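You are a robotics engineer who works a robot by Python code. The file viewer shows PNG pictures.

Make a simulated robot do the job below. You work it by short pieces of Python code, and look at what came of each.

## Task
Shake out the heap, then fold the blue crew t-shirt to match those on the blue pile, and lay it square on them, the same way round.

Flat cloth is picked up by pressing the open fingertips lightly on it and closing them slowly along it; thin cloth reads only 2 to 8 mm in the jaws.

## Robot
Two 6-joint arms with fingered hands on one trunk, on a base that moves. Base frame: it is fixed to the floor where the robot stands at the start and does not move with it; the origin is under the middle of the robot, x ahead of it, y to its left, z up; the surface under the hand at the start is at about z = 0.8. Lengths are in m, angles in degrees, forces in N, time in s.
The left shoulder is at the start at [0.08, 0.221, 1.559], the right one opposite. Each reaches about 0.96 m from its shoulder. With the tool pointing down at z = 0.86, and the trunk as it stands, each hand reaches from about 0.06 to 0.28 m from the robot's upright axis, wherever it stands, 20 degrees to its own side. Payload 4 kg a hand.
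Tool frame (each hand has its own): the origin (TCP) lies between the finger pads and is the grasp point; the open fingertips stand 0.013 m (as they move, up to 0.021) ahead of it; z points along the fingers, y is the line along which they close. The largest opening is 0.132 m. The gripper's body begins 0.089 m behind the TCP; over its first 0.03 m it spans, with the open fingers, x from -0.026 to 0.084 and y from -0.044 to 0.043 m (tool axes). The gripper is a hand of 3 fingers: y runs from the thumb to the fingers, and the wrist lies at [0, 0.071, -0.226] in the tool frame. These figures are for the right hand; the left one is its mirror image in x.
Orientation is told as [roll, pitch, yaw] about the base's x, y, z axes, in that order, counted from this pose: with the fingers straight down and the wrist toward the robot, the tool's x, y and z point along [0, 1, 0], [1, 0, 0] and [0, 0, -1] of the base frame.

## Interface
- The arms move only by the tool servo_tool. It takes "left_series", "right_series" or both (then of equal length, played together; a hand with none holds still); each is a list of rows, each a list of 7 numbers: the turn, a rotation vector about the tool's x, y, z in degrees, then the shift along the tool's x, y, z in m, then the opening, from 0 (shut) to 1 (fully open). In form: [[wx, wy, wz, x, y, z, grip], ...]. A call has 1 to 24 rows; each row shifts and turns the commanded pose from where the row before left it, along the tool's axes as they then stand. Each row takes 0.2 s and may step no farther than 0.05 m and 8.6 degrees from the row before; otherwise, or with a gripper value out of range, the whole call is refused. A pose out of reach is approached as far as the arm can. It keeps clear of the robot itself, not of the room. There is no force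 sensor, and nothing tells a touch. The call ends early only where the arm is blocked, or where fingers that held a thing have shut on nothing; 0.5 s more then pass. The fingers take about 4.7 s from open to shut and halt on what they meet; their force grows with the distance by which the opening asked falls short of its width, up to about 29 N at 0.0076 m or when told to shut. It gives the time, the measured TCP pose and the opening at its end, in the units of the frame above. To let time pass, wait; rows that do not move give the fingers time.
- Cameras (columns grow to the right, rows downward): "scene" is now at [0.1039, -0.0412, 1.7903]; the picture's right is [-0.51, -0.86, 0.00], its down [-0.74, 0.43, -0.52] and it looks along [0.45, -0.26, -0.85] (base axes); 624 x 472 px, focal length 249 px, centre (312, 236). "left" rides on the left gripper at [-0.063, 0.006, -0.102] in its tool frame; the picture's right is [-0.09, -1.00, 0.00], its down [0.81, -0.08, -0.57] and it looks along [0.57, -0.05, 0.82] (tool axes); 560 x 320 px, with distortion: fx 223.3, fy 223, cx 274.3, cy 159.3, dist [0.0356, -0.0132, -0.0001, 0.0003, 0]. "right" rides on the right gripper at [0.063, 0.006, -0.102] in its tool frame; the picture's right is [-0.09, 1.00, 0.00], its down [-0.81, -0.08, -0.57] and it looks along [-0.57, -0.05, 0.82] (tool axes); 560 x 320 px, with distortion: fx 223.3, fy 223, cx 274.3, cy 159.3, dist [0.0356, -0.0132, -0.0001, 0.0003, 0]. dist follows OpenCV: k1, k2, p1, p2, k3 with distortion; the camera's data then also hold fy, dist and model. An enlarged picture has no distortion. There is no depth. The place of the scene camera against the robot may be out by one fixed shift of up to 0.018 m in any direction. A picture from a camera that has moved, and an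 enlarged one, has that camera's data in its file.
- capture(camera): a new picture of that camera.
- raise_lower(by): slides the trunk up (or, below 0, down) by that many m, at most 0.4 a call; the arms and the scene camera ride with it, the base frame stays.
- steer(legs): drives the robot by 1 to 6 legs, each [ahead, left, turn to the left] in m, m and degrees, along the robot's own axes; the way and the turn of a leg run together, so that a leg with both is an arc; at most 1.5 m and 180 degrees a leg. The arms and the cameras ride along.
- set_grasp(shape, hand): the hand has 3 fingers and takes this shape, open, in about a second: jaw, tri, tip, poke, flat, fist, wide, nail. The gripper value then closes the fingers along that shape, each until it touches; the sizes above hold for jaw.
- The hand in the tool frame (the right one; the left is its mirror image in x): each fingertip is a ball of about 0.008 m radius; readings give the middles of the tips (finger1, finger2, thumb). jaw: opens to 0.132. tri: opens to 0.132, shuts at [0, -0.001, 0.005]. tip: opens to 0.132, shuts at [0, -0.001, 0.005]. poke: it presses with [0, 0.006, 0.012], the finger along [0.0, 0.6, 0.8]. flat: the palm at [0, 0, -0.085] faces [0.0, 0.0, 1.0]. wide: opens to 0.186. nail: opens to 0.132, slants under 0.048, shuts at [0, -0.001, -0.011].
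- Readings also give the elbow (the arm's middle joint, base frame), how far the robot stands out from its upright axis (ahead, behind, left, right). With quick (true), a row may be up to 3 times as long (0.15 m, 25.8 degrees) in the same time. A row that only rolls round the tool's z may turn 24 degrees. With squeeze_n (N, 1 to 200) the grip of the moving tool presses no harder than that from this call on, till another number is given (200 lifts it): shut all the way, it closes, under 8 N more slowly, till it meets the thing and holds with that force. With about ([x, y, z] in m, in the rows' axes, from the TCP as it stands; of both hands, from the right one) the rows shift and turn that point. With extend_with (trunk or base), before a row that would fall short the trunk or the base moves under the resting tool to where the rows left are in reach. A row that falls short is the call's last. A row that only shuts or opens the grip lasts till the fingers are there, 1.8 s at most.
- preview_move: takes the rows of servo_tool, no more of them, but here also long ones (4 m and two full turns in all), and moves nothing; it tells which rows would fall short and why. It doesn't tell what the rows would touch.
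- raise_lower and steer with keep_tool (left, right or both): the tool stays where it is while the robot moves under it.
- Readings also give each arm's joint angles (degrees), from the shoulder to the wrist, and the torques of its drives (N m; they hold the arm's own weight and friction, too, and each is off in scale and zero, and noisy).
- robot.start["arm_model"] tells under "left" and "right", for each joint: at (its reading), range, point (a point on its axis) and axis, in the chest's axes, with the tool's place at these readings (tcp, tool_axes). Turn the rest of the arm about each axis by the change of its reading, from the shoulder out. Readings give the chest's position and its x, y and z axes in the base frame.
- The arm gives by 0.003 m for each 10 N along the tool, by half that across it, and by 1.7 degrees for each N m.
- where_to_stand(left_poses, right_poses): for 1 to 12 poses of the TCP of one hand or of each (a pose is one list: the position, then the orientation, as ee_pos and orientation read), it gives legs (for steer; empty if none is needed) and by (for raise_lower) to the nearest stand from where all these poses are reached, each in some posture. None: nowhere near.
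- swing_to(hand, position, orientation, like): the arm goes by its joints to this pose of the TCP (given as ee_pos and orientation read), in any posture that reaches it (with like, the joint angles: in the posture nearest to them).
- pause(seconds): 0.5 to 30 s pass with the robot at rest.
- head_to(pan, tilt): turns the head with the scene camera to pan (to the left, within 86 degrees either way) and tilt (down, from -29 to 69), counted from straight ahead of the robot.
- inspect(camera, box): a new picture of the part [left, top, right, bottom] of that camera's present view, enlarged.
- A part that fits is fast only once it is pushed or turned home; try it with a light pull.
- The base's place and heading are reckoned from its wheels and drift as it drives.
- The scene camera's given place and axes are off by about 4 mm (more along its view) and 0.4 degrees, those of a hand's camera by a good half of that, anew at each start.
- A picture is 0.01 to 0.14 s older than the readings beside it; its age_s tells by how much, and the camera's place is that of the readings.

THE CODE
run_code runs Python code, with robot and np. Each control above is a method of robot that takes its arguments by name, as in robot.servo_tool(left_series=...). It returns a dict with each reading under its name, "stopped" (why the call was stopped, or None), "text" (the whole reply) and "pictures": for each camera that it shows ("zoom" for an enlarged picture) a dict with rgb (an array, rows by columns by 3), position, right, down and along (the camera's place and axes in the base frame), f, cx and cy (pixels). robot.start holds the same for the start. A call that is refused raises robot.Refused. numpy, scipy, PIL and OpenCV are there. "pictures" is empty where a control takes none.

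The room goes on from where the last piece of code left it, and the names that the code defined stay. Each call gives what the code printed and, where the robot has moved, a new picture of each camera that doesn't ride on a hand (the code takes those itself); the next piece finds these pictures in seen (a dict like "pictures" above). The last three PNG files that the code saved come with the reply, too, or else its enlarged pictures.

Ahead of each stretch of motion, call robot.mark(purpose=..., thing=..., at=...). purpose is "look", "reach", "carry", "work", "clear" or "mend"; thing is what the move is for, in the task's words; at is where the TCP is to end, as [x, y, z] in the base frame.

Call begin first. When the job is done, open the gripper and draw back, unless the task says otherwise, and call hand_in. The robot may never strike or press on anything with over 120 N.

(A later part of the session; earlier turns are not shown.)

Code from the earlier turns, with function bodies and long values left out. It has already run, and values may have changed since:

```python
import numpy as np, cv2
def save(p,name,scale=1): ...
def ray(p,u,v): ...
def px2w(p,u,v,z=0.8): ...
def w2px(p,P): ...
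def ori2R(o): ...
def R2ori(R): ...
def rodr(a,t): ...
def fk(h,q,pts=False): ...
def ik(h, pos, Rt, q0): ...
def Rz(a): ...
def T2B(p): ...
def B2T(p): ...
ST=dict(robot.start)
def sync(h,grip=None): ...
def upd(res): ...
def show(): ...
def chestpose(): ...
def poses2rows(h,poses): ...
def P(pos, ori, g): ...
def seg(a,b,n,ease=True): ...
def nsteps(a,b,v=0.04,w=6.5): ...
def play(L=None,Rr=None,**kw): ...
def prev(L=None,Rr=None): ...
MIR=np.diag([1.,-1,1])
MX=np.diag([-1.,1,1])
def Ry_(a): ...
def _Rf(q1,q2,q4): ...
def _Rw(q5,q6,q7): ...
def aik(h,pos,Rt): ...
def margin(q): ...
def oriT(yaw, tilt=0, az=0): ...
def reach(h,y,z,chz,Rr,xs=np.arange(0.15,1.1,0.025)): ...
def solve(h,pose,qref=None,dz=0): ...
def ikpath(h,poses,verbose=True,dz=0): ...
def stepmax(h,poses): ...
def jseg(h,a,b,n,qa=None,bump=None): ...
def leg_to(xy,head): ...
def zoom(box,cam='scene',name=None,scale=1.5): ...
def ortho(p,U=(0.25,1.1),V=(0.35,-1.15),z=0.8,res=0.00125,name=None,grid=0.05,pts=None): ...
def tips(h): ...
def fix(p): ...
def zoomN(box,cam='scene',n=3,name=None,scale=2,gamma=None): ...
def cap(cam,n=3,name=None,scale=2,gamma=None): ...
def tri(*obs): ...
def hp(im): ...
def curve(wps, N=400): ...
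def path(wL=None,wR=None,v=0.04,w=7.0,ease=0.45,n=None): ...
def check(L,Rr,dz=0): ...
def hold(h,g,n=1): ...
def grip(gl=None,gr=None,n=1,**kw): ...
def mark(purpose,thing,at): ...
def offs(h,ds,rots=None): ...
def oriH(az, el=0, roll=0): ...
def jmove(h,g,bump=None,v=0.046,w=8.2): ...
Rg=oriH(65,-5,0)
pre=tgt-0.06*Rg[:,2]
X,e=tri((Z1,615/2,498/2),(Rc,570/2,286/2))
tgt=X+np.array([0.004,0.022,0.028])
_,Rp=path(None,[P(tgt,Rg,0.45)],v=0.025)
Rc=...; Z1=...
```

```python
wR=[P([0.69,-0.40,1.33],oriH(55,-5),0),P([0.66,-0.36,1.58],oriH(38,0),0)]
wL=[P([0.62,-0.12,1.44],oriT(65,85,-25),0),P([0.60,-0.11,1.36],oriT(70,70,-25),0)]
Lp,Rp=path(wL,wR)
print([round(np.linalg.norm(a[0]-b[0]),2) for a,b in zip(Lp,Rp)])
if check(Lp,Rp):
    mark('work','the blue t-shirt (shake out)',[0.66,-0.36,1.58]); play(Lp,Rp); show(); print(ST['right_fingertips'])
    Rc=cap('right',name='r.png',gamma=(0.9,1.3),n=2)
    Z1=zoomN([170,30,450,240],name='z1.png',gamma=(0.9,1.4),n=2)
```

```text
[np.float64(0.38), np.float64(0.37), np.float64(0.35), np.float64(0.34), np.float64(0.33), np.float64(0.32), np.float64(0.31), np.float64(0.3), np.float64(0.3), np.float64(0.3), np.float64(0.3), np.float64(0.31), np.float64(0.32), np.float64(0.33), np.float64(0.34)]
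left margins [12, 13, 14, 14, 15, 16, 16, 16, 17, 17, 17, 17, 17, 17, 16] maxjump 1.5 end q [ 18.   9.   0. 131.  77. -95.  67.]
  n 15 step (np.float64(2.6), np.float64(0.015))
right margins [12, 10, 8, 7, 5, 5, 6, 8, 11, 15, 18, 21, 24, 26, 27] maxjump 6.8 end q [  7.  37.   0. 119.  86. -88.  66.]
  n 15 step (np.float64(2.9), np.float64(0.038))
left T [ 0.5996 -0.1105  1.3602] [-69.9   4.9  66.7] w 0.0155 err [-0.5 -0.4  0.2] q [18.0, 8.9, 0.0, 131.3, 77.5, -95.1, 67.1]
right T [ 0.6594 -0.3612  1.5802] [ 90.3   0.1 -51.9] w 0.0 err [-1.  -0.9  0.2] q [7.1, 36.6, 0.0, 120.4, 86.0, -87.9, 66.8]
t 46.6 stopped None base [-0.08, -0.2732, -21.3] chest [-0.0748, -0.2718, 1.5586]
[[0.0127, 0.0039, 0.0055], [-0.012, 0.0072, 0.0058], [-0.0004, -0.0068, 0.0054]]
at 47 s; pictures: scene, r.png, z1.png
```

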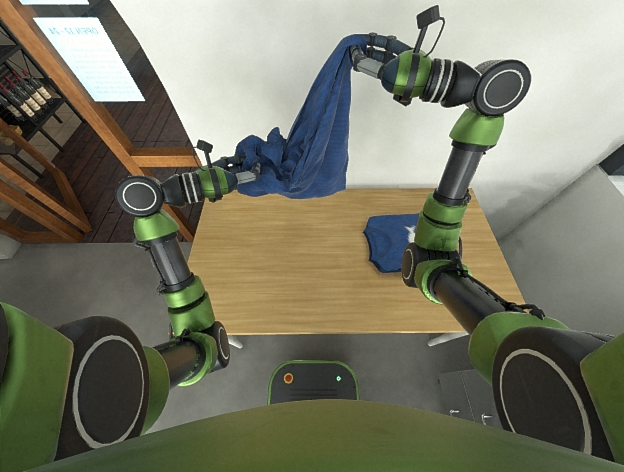

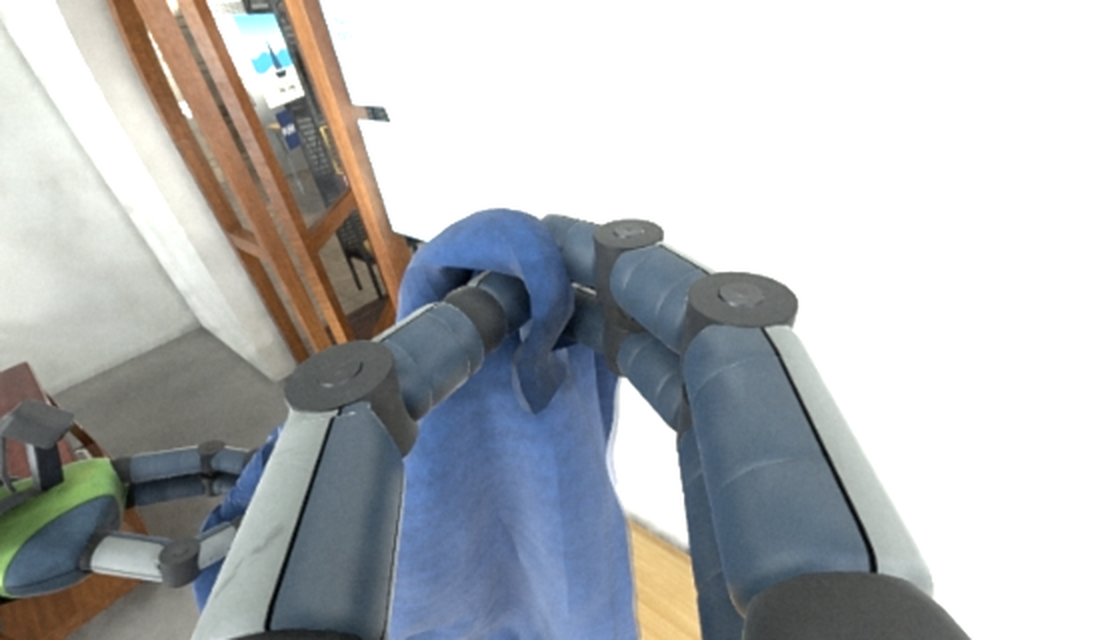

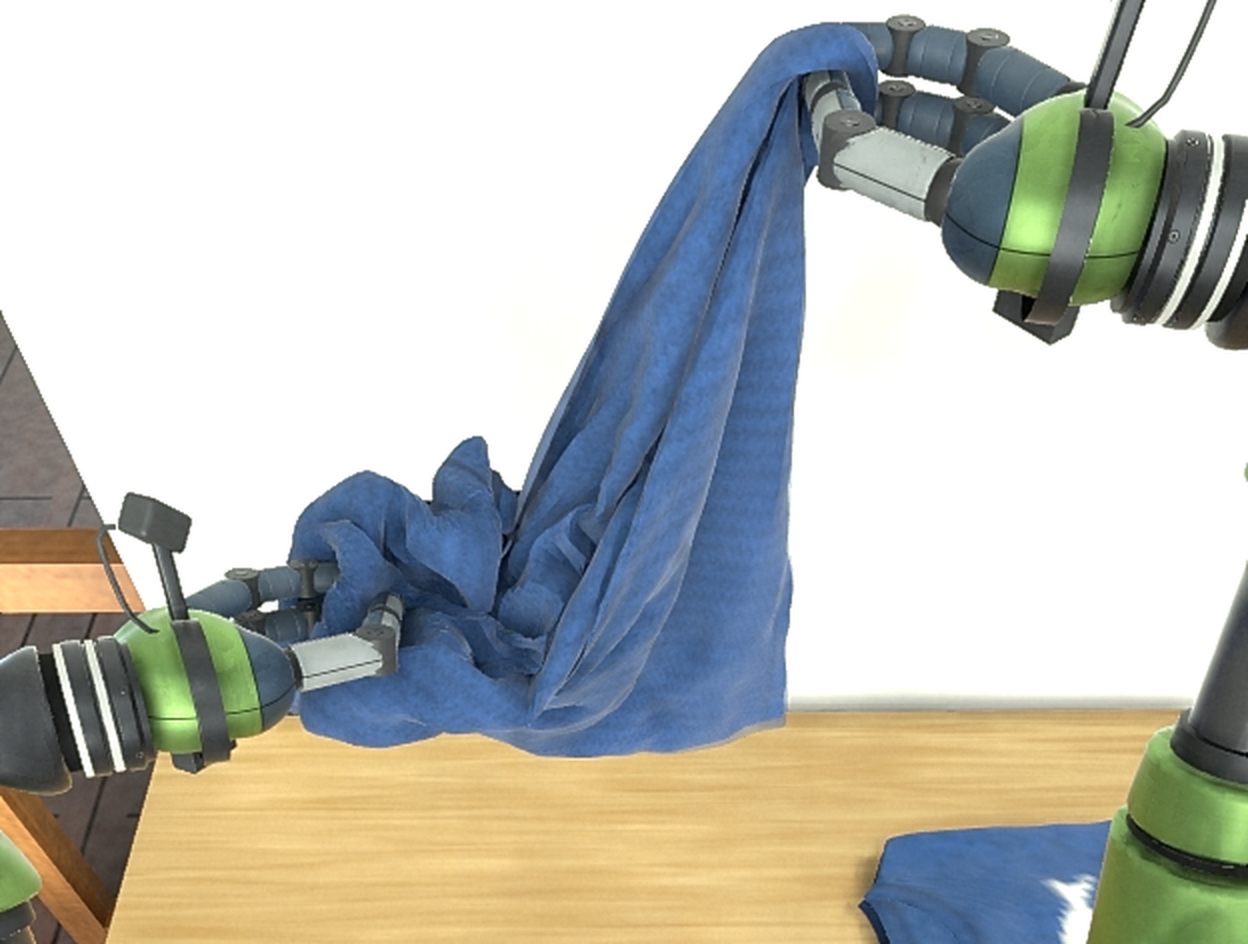

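```python
mark('clear','the blue t-shirt',[0.50,0.02,1.33])
grip(gl=0.45)
wR=[P([0.65,-0.33,1.66],oriH(34,0),0),P([0.63,-0.28,1.72],oriH(30,0),0)]
wL=[P([0.53,-0.05,1.36],oriT(68,75,-25),0.5),P([0.48,0.03,1.33],oriH(-35,0),0.5)]
Lp,Rp=path(wL,wR,v=0.035)
if check(Lp,Rp):
    play(Lp,Rp); show()
    ds=[[0,0,-0.14],[0,0,-0.14],[0,0,0],[0,0,-0.14],[0,0,0],[0,0,-0.14],[0,0,0],[0,0,0]]
    Rp=offs('right',ds); check(None,Rp)
    mark('work','the blue t-shirt (shake out)',[0.63,-0.28,1.72]); play(None,Rp,quick=True); show()
    Z1=zoomN([150,0,490,280],name='z1.png',gamma=(0.9,1.4),n=2)
    Lc=cap('left',name='l.png',gamma=(0.9,1.3),n=3)
```

```text
left margins [15, 13, 11, 11, 12, 13, 14, 14, 15, 15, 16, 16, 16, 16, 16, 16, 16, 16, 15, 15, 14, 13, 10, 2, -7, 1, 9, 8, 7, 7] maxjump 350.6 end q [  47.  -21.    0.  140.   61.  -49. -140.]
  n 30 step (np.float64(6.8), np.float64(0.034))
right margins [27, 26, 25, 25, 25, 25, 24, 24, 24, 24, 24, 24, 24, 24, 24, 24, 24, 24, 24, 24, 24, 24, 24, 24, 23, 23, 23, 23, 23, 23] maxjump 4.7 end q [ -8.  56.   0. 124.  63. -90.  89.]
  n 30 step (np.float64(1.3), np.float64(0.032))
at 49 s; pictures: scene
```

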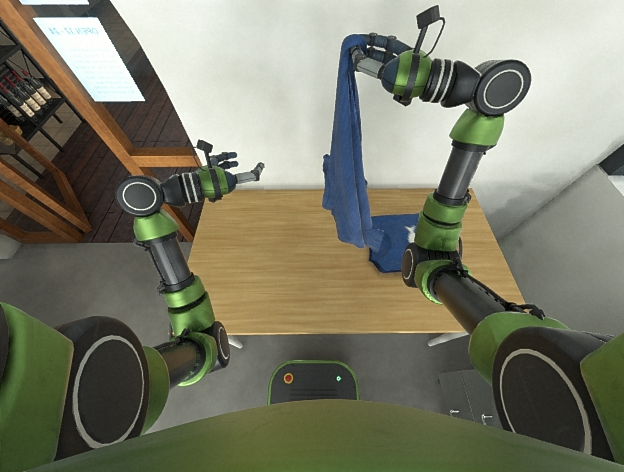

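```python
def oriHL(az,el=0,roll=0): return MIR@oriH(-az,el,roll)@MX
wR=[P([0.65,-0.35,1.70],oriH(36,0),0),P([0.64,-0.28,1.76],oriH(32,0),0)]
wL=[P([0.55,-0.06,1.36],oriT(65,78,-27),0.5),P([0.50,0.0,1.36],oriHL(-35,0),0.5)]
Lp,Rp=path(wL,wR,v=0.035)
if check(Lp,Rp):
    mark('work','the blue t-shirt (shake out)',[0.64,-0.28,1.76]); play(Lp,Rp); show()
    Z1=zoomN([150,0,490,280],name='z1.png',gamma=(0.9,1.4),n=2)
    Lc=cap('left',name='l.png',gamma=(0.9,1.3),n=3)
    Zq=zoomN([352,198,464,282],name='pile2.png')
```

```text
left margins [16, 16, 15, 15, 12, 7, 4, 2] maxjump 6.8 end q [  45.    3.    0.  124.  109. -113.   40.]
  n 8 step (np.float64(5.1), np.float64(0.028))
right margins [27, 27, 27, 26, 26, 26, 25, 25] maxjump 5.4 end q [ -6.  62.   0. 118.  66. -90.  90.]
  n 8 step (np.float64(1.4), np.float64(0.033))
left T [ 5.0000e-01 -5.0000e-04  1.3607e+00] [-90.2   0.   54.9] w 0.0653 err [-0.2 -0.4  0.7] q [45.2, 2.4, 0.0, 124.6, 109.2, -113.4, 40.8]
right T [ 0.6391 -0.281   1.7604] [ 90.    0.4 -57.9] w 0.0 err [-1.2 -0.6  0.4] q [-6.4, 62.4, 0.0, 118.8, 66.0, -90.2, 91.3]
t 52.3 stopped None base [-0.08, -0.2732, -21.3] chest [-0.0746, -0.2711, 1.5586]
at 54 s; pictures: scene, z1.png, l.png, pile2.png
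```

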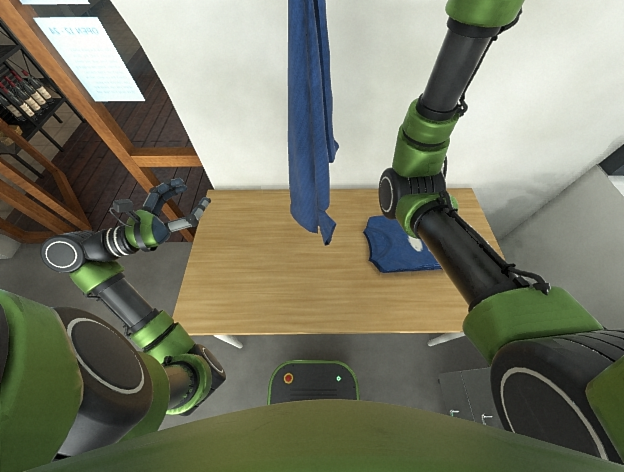

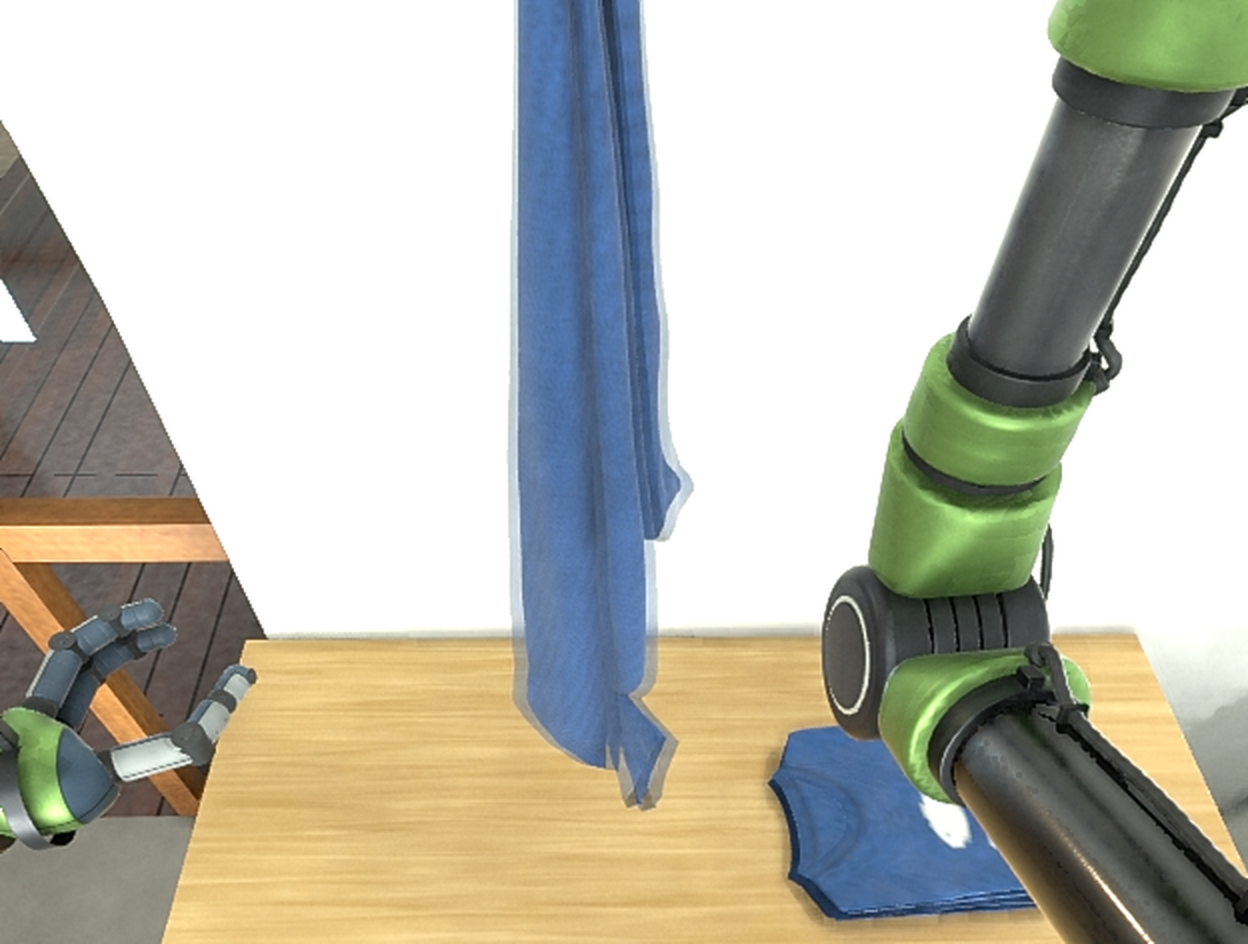

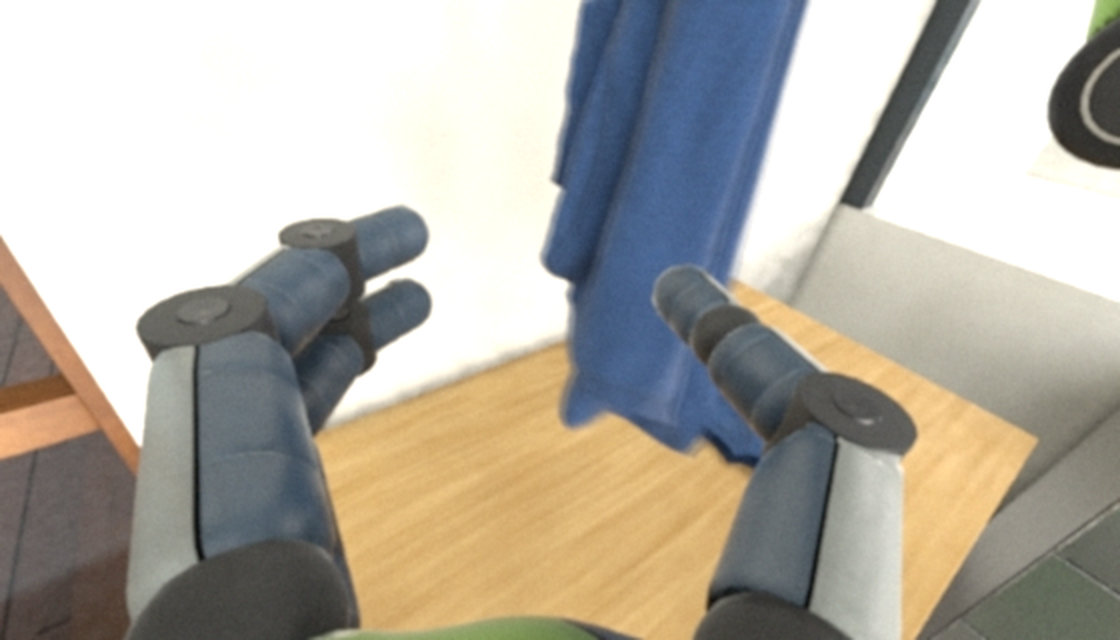

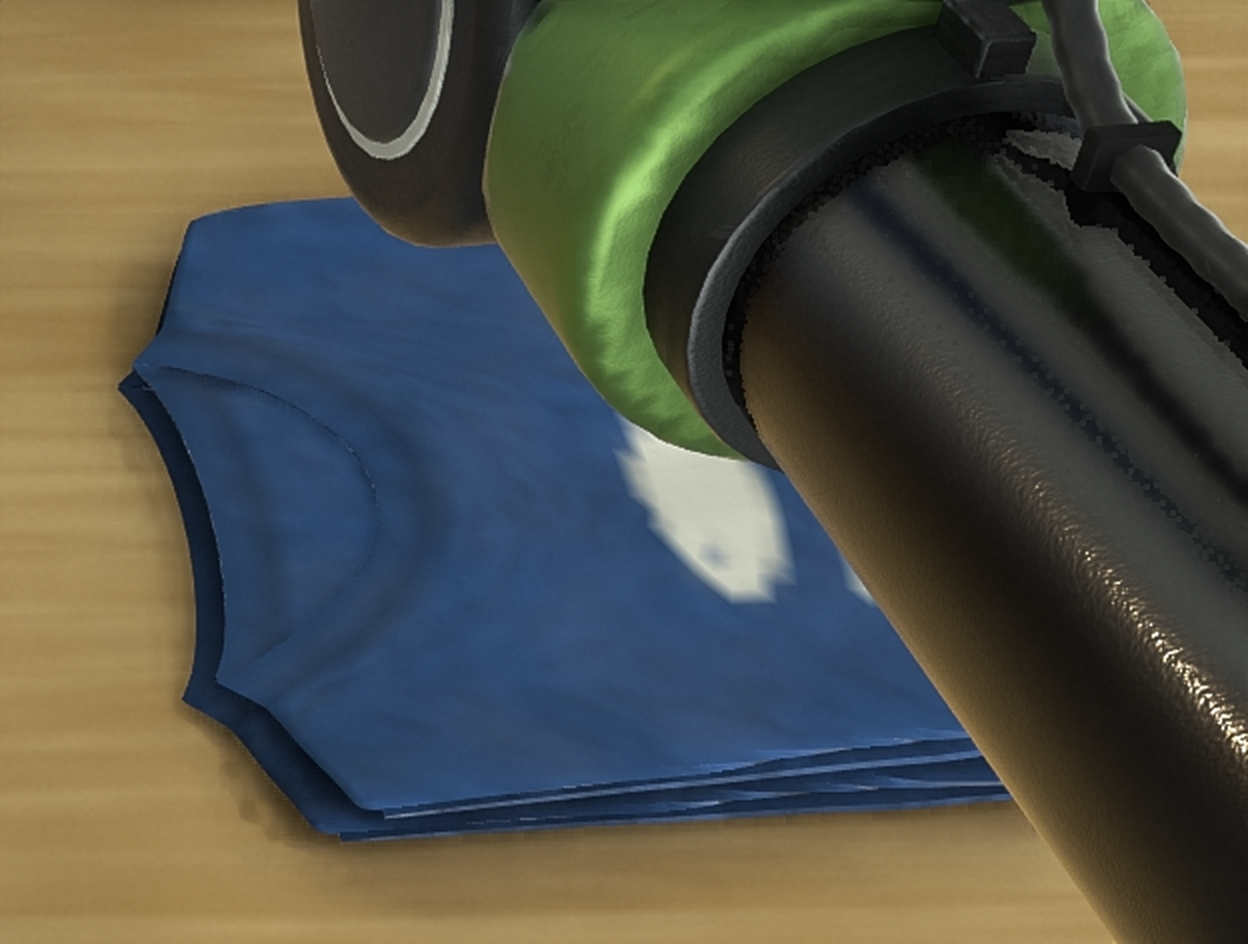

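```python
upd(robot.pause(seconds=2))
Z1=zoomN([255,100,375,190],name='z1.png',gamma=(0.9,1.5),n=1)
Z2=zoomN([255,170,375,260],name='z2.png',gamma=(0.9,1.5),n=1)
ZL=zoomN([200,20,480,180],'left',name='l.png',gamma=(0.9,1.4),n=2)
```

```text
at 58 s; pictures: scene, z1.png, z2.png, l.png
```

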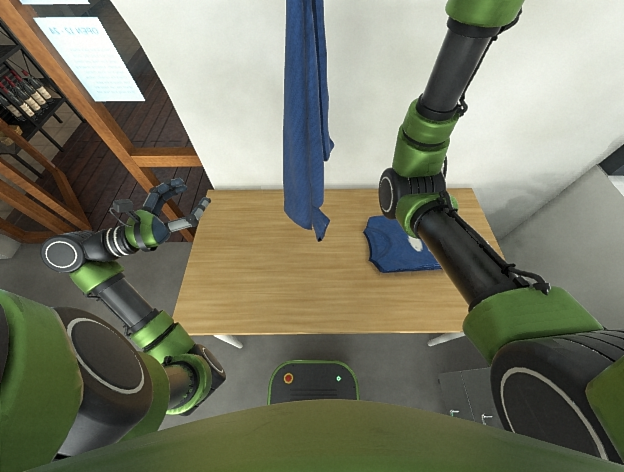

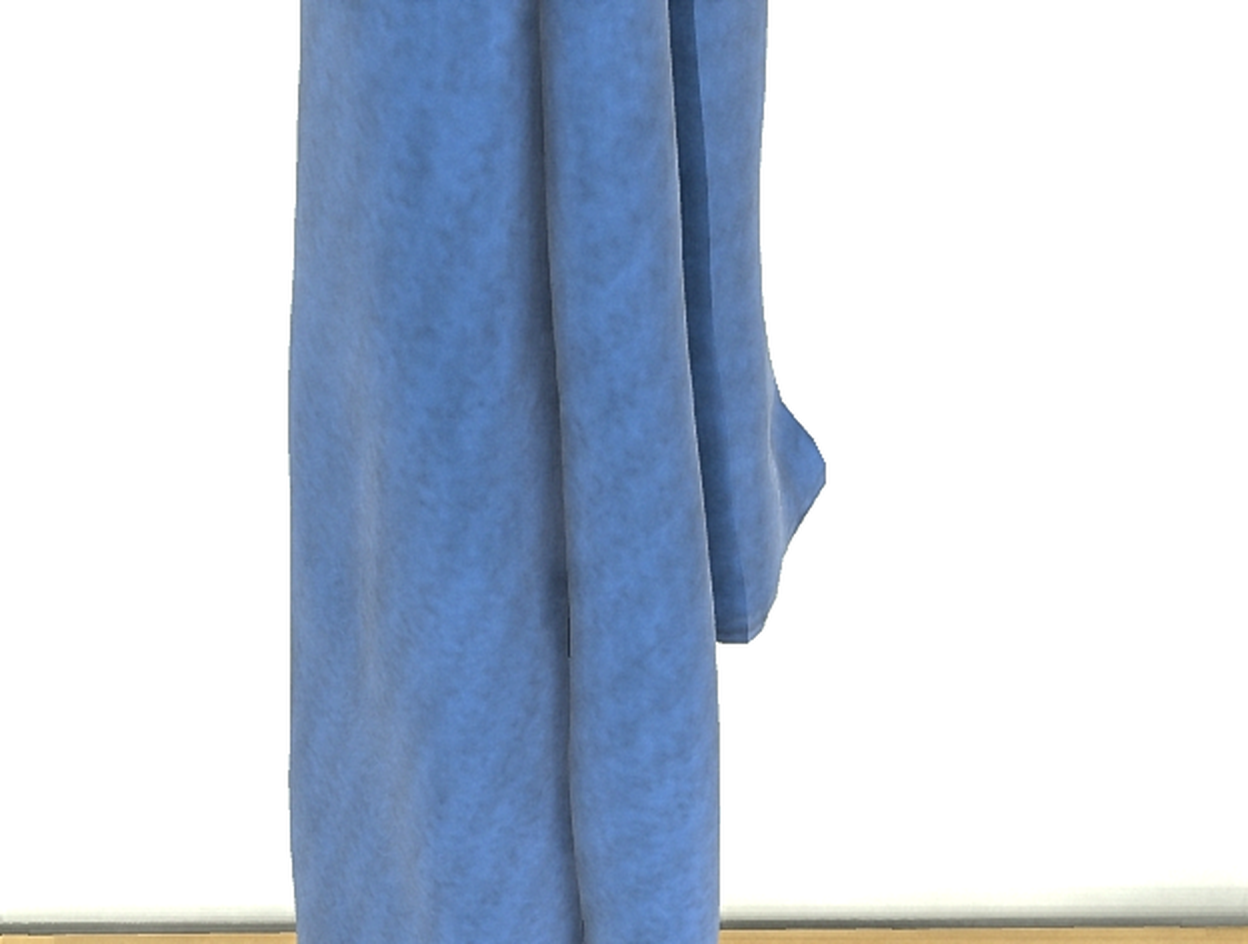

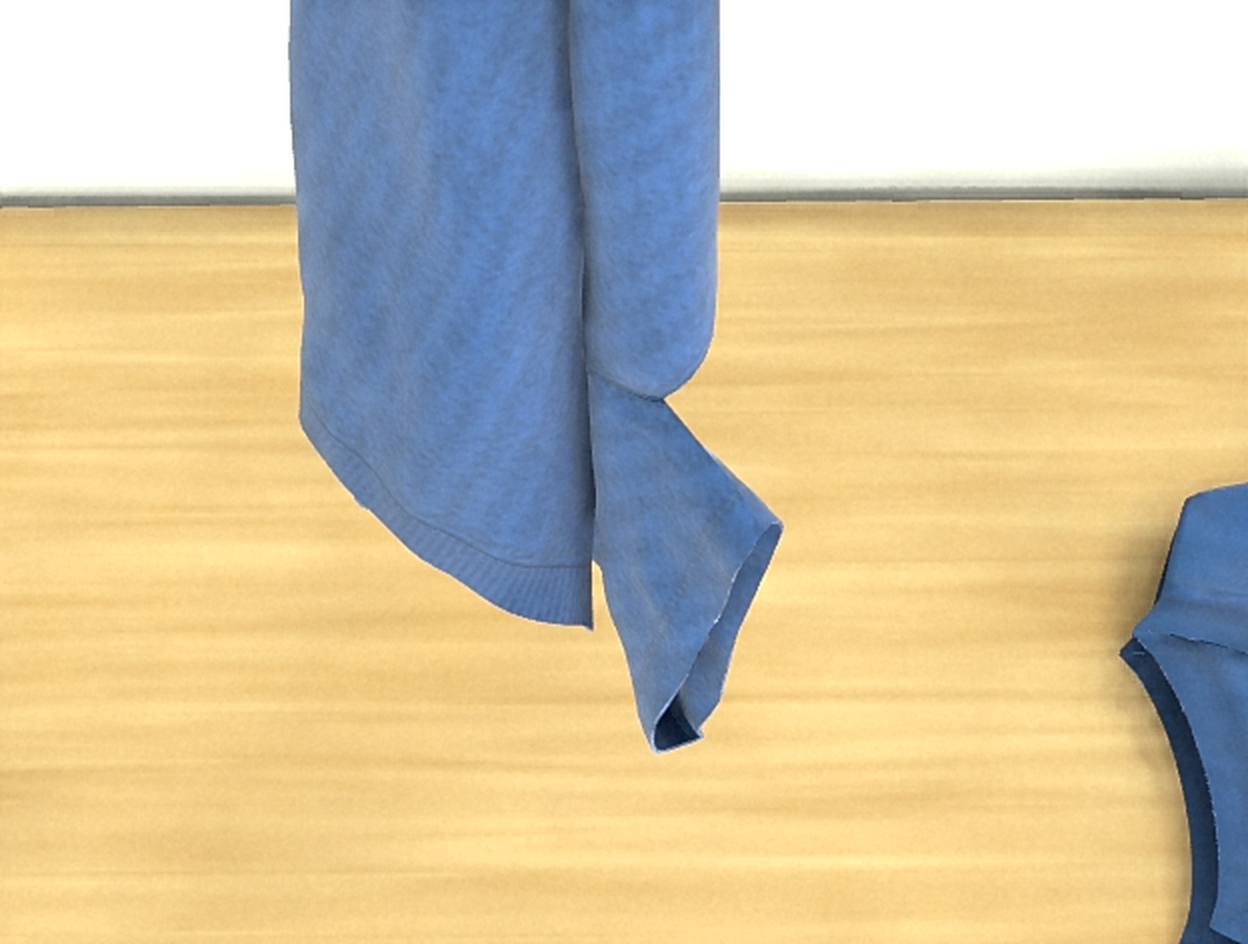

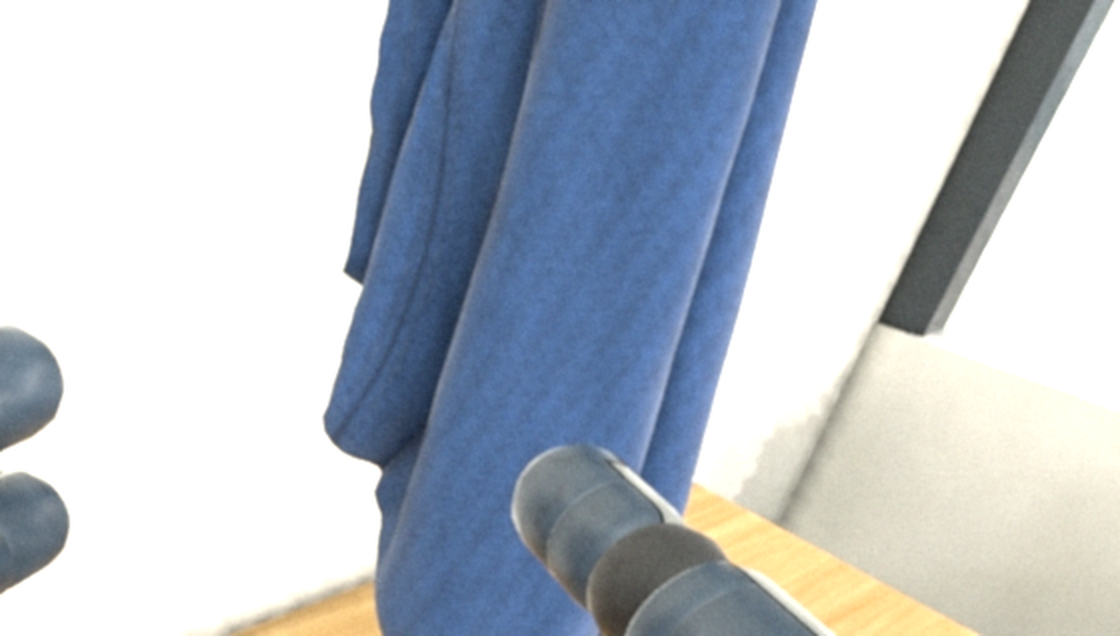

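```python
upd(robot.pause(seconds=2))
Z1=zoomN([255,100,375,190],name='z1.png',gamma=(0.9,1.5),n=1)
ZL=zoomN([220,30,400,133],'left',name='l.png',gamma=(0.9,1.4),n=1)
Rc=cap('right',name='r.png',gamma=(0.9,1.3),n=1)
print(ST['t'])
```

```text
59.9
at 60 s; pictures: scene, z1.png, l.png, r.png
```

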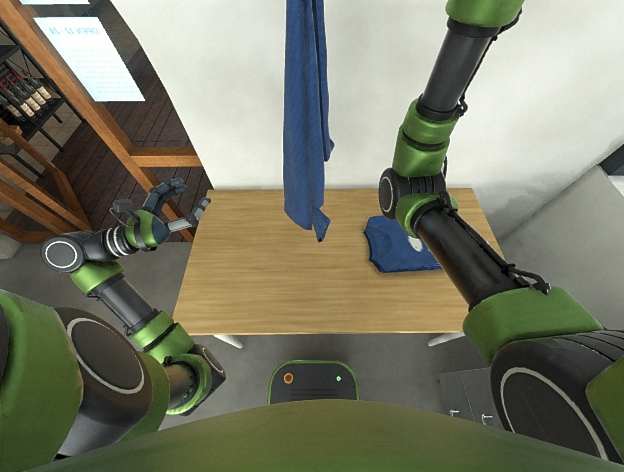

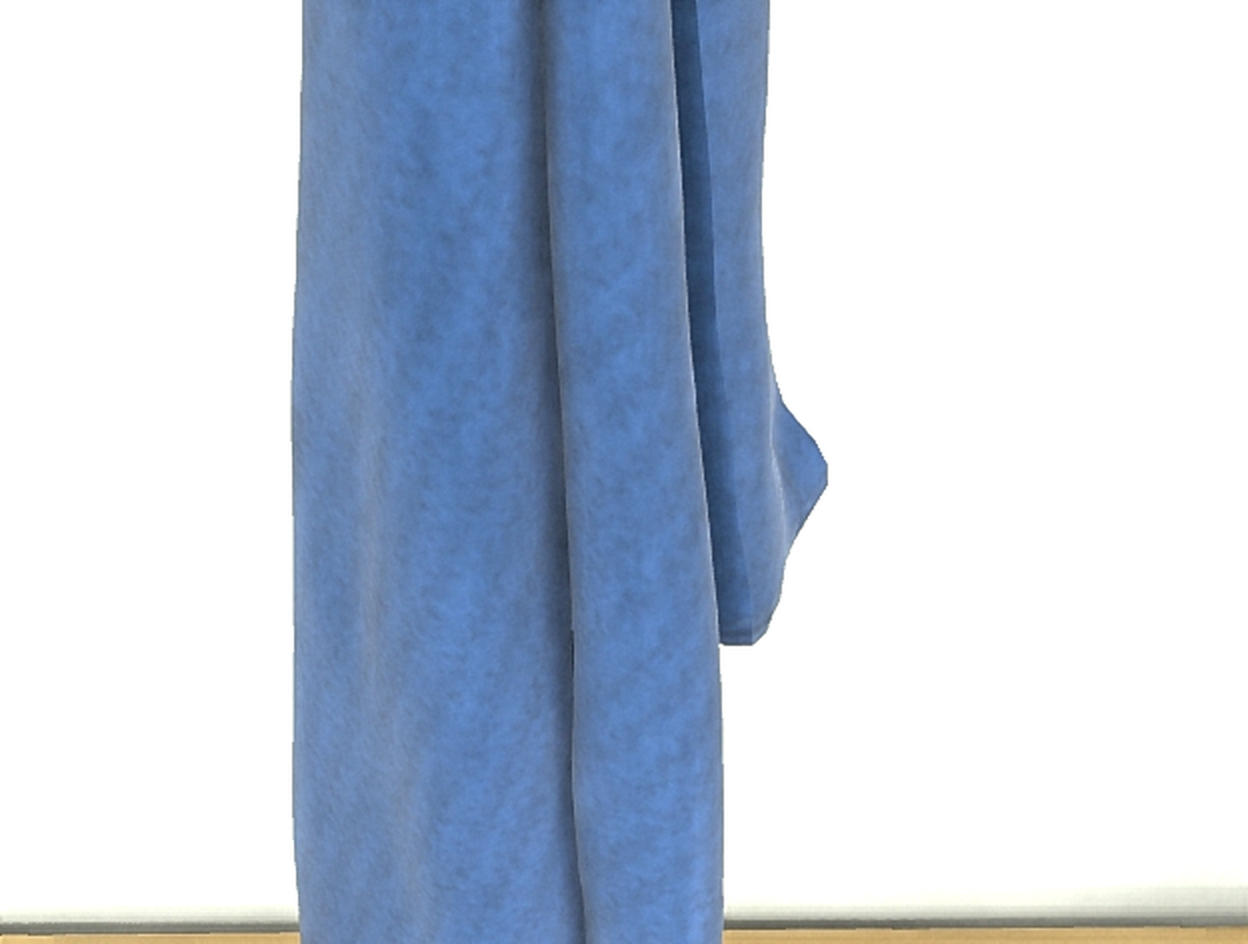

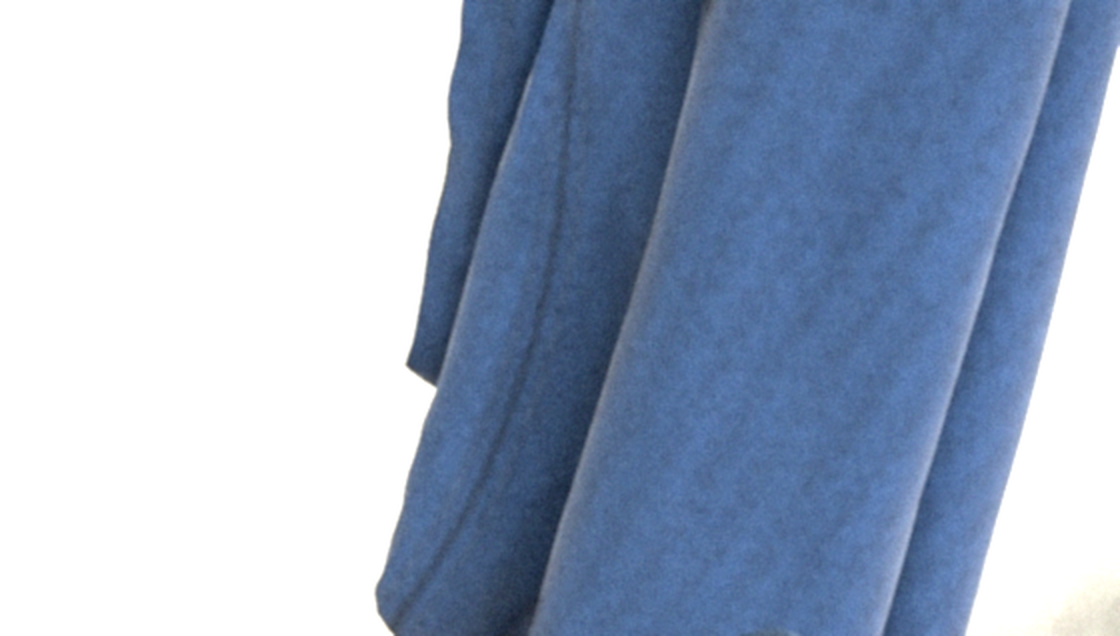

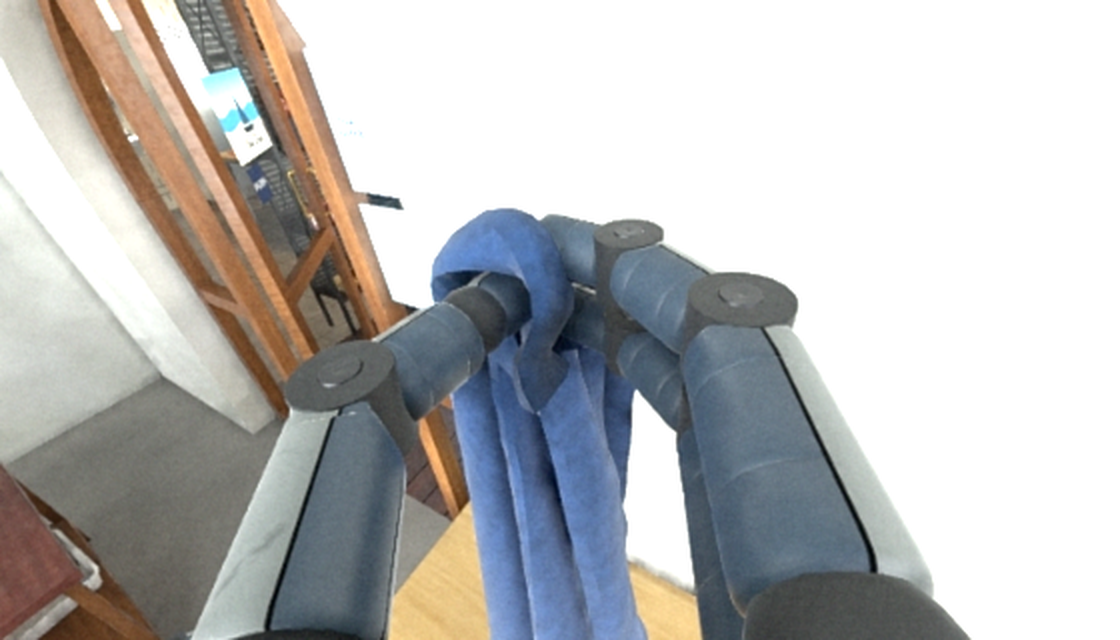

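```python
print('bump',tri((Z1,827/2,475/2),(ZL,407/2,365/2)))
print('bottom',tri((Z1,750/2,644/2),(ZL,407/2,365/2)))
print('bump/sleeve',tri((Z1,827/2,475/2),(ZL,378/2,600/2)))
def rayat(p,u,v,U):
    o=B2T(p['position']); d=B2T(ray(p,u,v)); return (o+d*(U-o[0])/d[0]).round(3)
for U in (0.68,0.72,0.76,0.8): print(U,rayat(ZL,407/2,365/2,U),rayat(Z1,827/2,475/2,U),rayat(Z1,750/2,644/2,U),rayat(ZL,378/2,600/2,U))
for az in (32,50,70,90,110):
    for el,roll in ((0,0),(-30,0),(0,60),(0,-60),(0,180)):
        q=solve('right',P([0.6,-0.28,1.76],oriH(az,el,roll),0)); print(az,el,roll,None if q is None else (q.round(0),round(margin(q))))
```

```text
bump (array([ 0.8934, -0.3479,  1.2096]), [0.0228, 0.0228])
bottom (array([ 0.8207, -0.3081,  1.2218]), [0.0428, 0.0428])
bump/sleeve (array([ 0.9656, -0.3714,  1.0965]), [0.0233, 0.0233])
0.68 [ 0.68  -0.152  1.318] [ 0.68  -0.334  1.351] [ 0.68  -0.317  1.295] [ 0.68  -0.151  1.254]
0.72 [ 0.72  -0.185  1.301] [ 0.72  -0.338  1.319] [ 0.72 -0.32  1.26] [ 0.72  -0.184  1.228]
0.76 [ 0.76  -0.218  1.285] [ 0.76  -0.343  1.288] [ 0.76  -0.324  1.224] [ 0.76  -0.217  1.202]
0.8 [ 0.8   -0.251  1.269] [ 0.8   -0.347  1.256] [ 0.8   -0.327  1.188] [ 0.8   -0.25   1.177]
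32 0 0 (array([ -7.,  62.,   0., 125.,  66., -93.,  96.]), 22)
32 -30 0 (array([  -9.,   80.,    0.,  107.,   70., -115.,  117.]), 0)
32 0 60 (array([-12.,  51.,   0., 132.,  41., -58., 146.]), 15)
32 0 -60 (array([ -12.,   72.,    0.,  120.,   50., -132.,   48.]), -17)
32 0 180 (array([-31.,  62.,   0., 130., 141.,  99.,  82.]), 16)
50 0 0 (array([ -0.,  63.,   0., 114.,  90., -90.,  86.]), 25)
50 -30 0 (array([  -4.,   80.,    0.,   97.,   90., -112.,  108.]), 3)
50 0 60 (array([ -4.,  52.,   0., 124.,  72., -55., 138.]), 23)
50 0 -60 (array([  -4.,   72.,    0.,  112.,   72., -125.,   41.]), -10)
50 0 180 (array([ -17.,   62.,    0.,  130.,   -7., -102.,  -92.]), 13)
70 0 0 (array([  2.,  66.,   0.,  98., 111., -96.,  75.]), 19)
70 -30 0 (array([  -2.,   83.,    0.,   83.,  107., -117.,   95.]), -2)
70 0 60 (array([  0.,  55.,   0., 110., 103., -58., 125.]), 37)
70 0 -60 (array([   0.,   73.,    0.,   99.,   88., -124.,   27.]), -9)
70 0 180 (array([ -5.,  62.,   0., 123.,  25., -94., -88.]), 21)
90 0 0 (array([   0.,   72.,    0.,   78.,  127., -109.,   67.]), 6)
90 -30 0 (array([  -3.,   89.,    0.,   63.,  118., -129.,   83.]), -14)
90 0 60 (array([  0.,  61.,   0.,  92., 126., -70., 117.]), 38)
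90 0 -60 (array([   0.,   78.,    0.,   81.,   98., -130.,   11.]), -15)
90 0 180 (array([  1.,  63.,   0., 110.,  51., -86., -95.]), 29)
110 0 0 (array([  -3.,   82.,    0.,   54.,  138., -126.,   62.]), -11)
110 -30 0 (array([  -6.,  100.,    0.,   34.,  119., -147.,   67.]), -32)
110 0 60 (array([ -2.,  69.,   0.,  72., 141., -85., 114.]), 23)
110 0 -60 (array([  -2.,   86.,    0.,   58.,  100., -141.,   -8.]), -26)
110 0 180 (array([   2.,   67.,    0.,   93.,   73.,  -84., -109.]), 31)
at 60 s; pictures: none, as the robot has not moved
```

```python
for az,roll in ((100,45),(115,55),(130,70),(140,80)):
    q=solve('right',P([0.60,-0.30,1.76],oriH(az,0,roll),0)); print(az,roll,None if q is None else (q.round(0),round(margin(q))))
for pos in ([0.55,-0.03,1.34],[0.6,-0.18,1.29]):
  for az,el,roll in ((-45,5,0),(-55,5,0),(-65,5,0),(-65,5,40),(-80,5,60)):
    q=solve('left',P(pos,oriHL(az,el,roll),0)); print(pos,az,roll,None if q is None else (q.round(0),round(margin(q))))
wR=[P([0.60,-0.30,1.76],oriH(120,0,60),0)]
wL=[P([0.53,-0.04,1.34],oriHL(-48,8,0),0.5)]
Lp,Rp=path(wL,wR,v=0.035,w=6.5)
if check(Lp,Rp):
    mark('work','the blue t-shirt (turn its hem corner to the left hand)',[0.60,-0.30,1.76]); play(Lp,Rp); upd(robot.pause(seconds=2)); show()
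    Z1=zoomN([230,60,390,260],name='z1.png',gamma=(0.9,1.5),n=1)
    Lc=cap('left',name='l.png',gamma=(0.9,1.3),n=1)
```

```text
100 45 (array([  1.,  68.,   0.,  78., 139., -88., 102.]), 25)
115 55 (array([ -1.,  72.,   0.,  64., 147., -94., 111.]), 17)
130 70 (array([ -4.,  77.,   0.,  52., 151., -97., 126.]), 13)
140 80 (array([  -6.,   80.,    0.,   43.,  152., -100.,  136.]), 12)
[0.55, -0.03, 1.34] -45 0 (array([  35.,    8.,    0.,  109.,  109., -114.,   30.]), 1)
[0.55, -0.03, 1.34] -55 0 (array([  34.,   14.,    0.,  102.,  113., -123.,   31.]), -8)
[0.55, -0.03, 1.34] -65 0 (array([  32.,   20.,    0.,   94.,  118., -130.,   32.]), -15)
[0.55, -0.03, 1.34] -65 40 (array([  32.,   15.,    0.,   92.,  134., -114.,   68.]), 1)
[0.55, -0.03, 1.34] -80 60 (array([  30.,   21.,    0.,   82.,  142., -113.,   90.]), 2)
[0.6, -0.18, 1.29] -45 0 (array([ 13.,   4.,   0., 106.,  96., -96.,  17.]), 19)
[0.6, -0.18, 1.29] -55 0 (array([  14.,   10.,    0.,   99.,  100., -107.,   17.]), 8)
[0.6, -0.18, 1.29] -65 0 (array([  14.,   16.,    0.,   91.,  103., -116.,   17.]), -1)
[0.6, -0.18, 1.29] -65 40 (array([  13.,   13.,    0.,   87.,  123., -104.,   49.]), 11)
[0.6, -0.18, 1.29] -80 60 (array([  12.,   19.,    0.,   76.,  133., -107.,   71.]), 8)
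left margins [2, 2, 2, 1, 1, 1, 1, 1, 1, 0, 0, 0, 0, -1, -1, -1, -1, -1] maxjump 1.0 end q [  35.    6.    0.  110.  112. -116.   28.]
  n 18 step (np.float64(0.9), np.float64(0.003))
right margins [25, 26, 26, 26, 26, 26, 26, 26, 25, 24, 24, 23, 22, 21, 21, 20, 17, 16] maxjump 6.6 end q [ -2.  73.   0.  60. 148. -94. 116.]
  n 18 step (np.float64(6.2), np.float64(0.003))
at 60 s; pictures: none, as the robot has not moved
```

```python
wL=[P([0.53,-0.05,1.34],oriHL(-45,8,0),0.5)]
Lp,Rp=path(wL,wR,v=0.035,w=6.5)
if check(Lp,Rp):
    mark('work','the blue t-shirt (turn its hem corner to the left hand)',[0.60,-0.30,1.76]); play(Lp,Rp); upd(robot.pause(seconds=2)); show()
    Z1=zoomN([230,60,390,260],name='z1.png',gamma=(0.9,1.5),n=1)
    Lc=cap('left',name='l.png',gamma=(0.9,1.3),n=1)
```

```text
left margins [2, 2, 2, 2, 2, 2, 2, 2, 2, 2, 2, 2, 2, 2, 2, 2, 2, 2] maxjump 1.0 end q [  34.    4.    0.  113.  110. -113.   27.]
  n 18 step (np.float64(0.8), np.float64(0.004))
right margins [25, 26, 26, 26, 26, 26, 26, 26, 25, 24, 24, 23, 22, 21, 21, 20, 17, 16] maxjump 6.6 end q [ -2.  73.   0.  60. 148. -94. 116.]
  n 18 step (np.float64(6.2), np.float64(0.003))
left T [ 0.5296 -0.0499  1.3405] [-97.8  -0.3  45. ] w 0.0653 err [-0.4  0.2  0.5] q [35.2, 3.5, 0.0, 114.2, 110.4, -113.3, 28.1]
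right T [ 0.5998 -0.3009  1.7604] [89.8 60.  29.8] w 0.0 err [-0.5 -0.7  0.4] q [-2.3, 72.8, 0.0, 62.8, 148.2, -93.2, 116.6]
t 66.3 stopped None base [-0.08, -0.2732, -21.3] chest [-0.0739, -0.2715, 1.5586]
at 66 s; pictures: scene, z1.png, l.png
```

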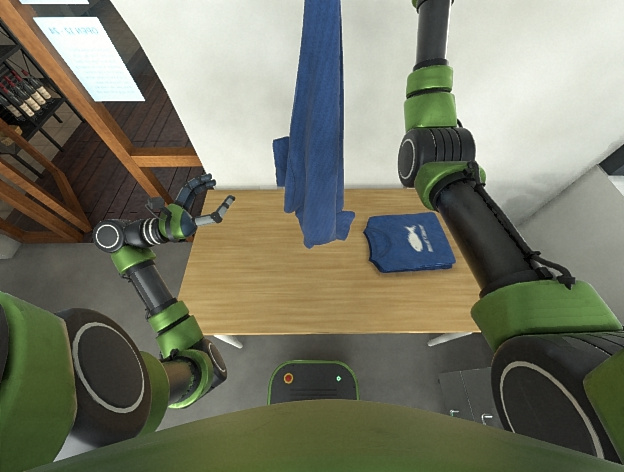

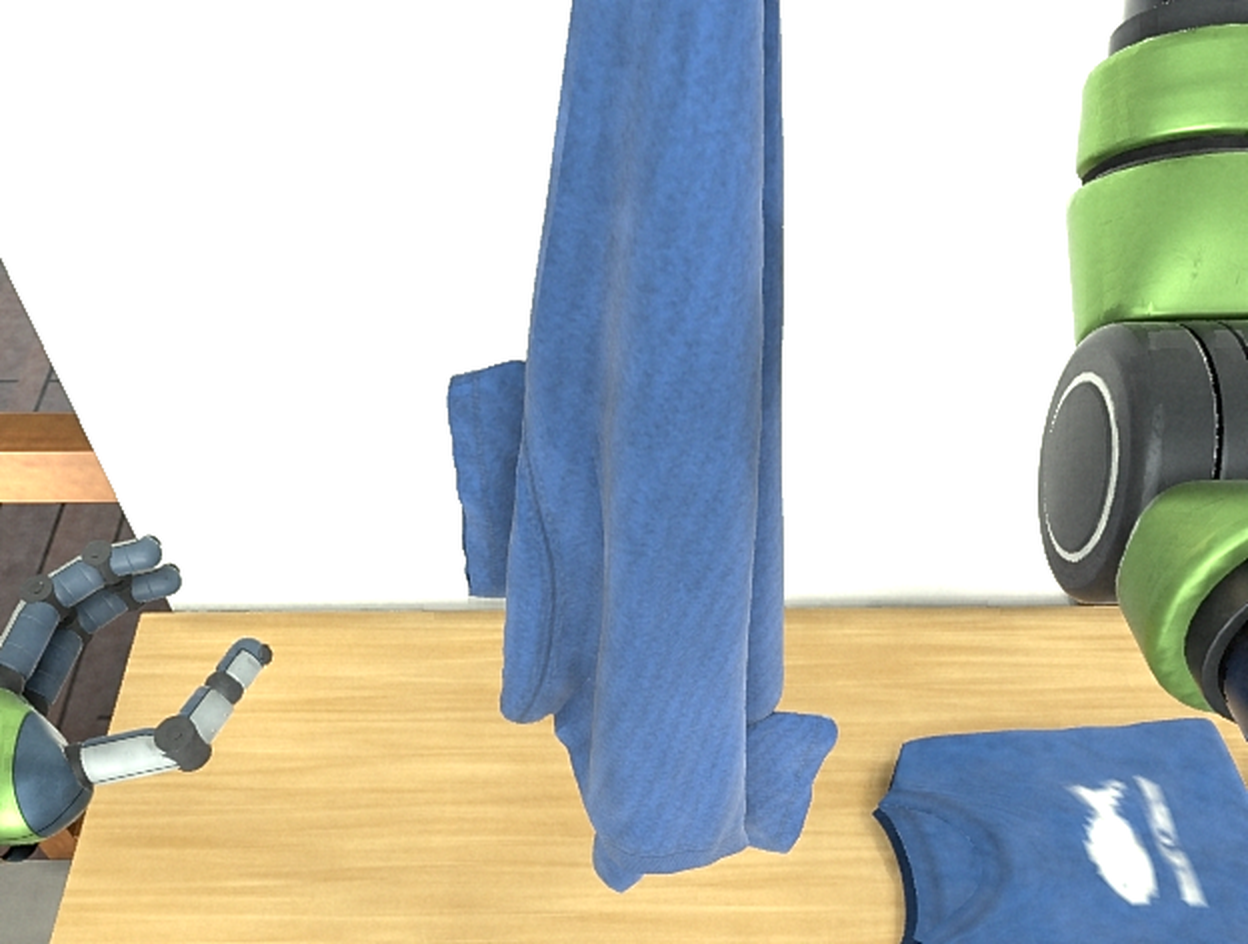

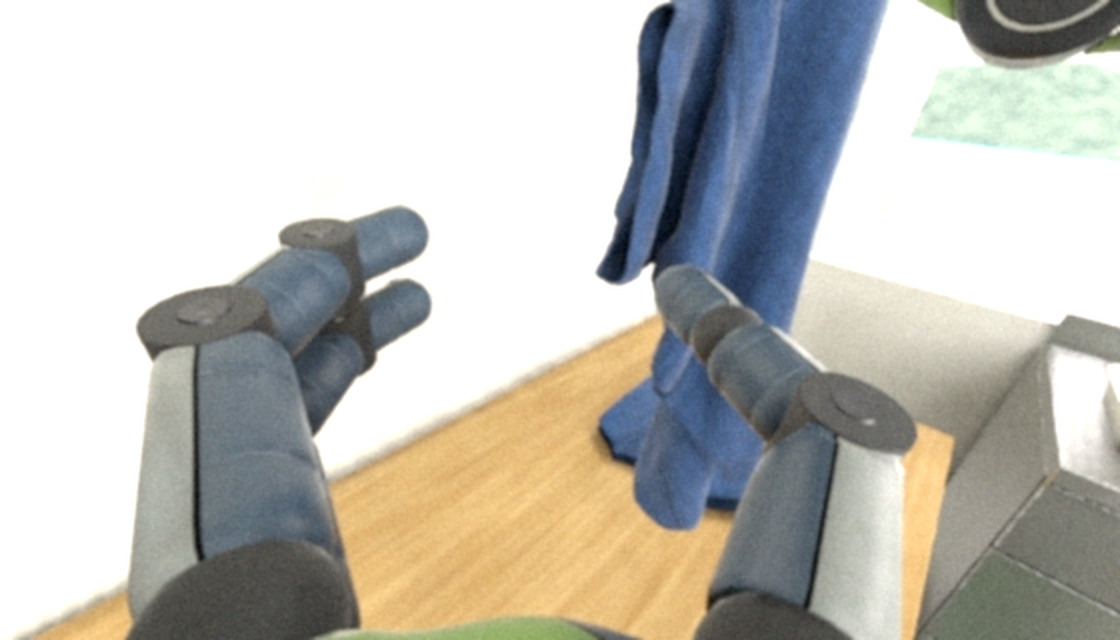

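```python
upd(robot.pause(seconds=1.5))
Z1=zoomN([250,170,365,257],name='z1.png',gamma=(0.9,1.6),n=1)
ZL=zoomN([230,120,470,280],'left',name='l.png',gamma=(0.9,1.4),n=1)
```

```text
at 68 s; pictures: scene, z1.png, l.png
```

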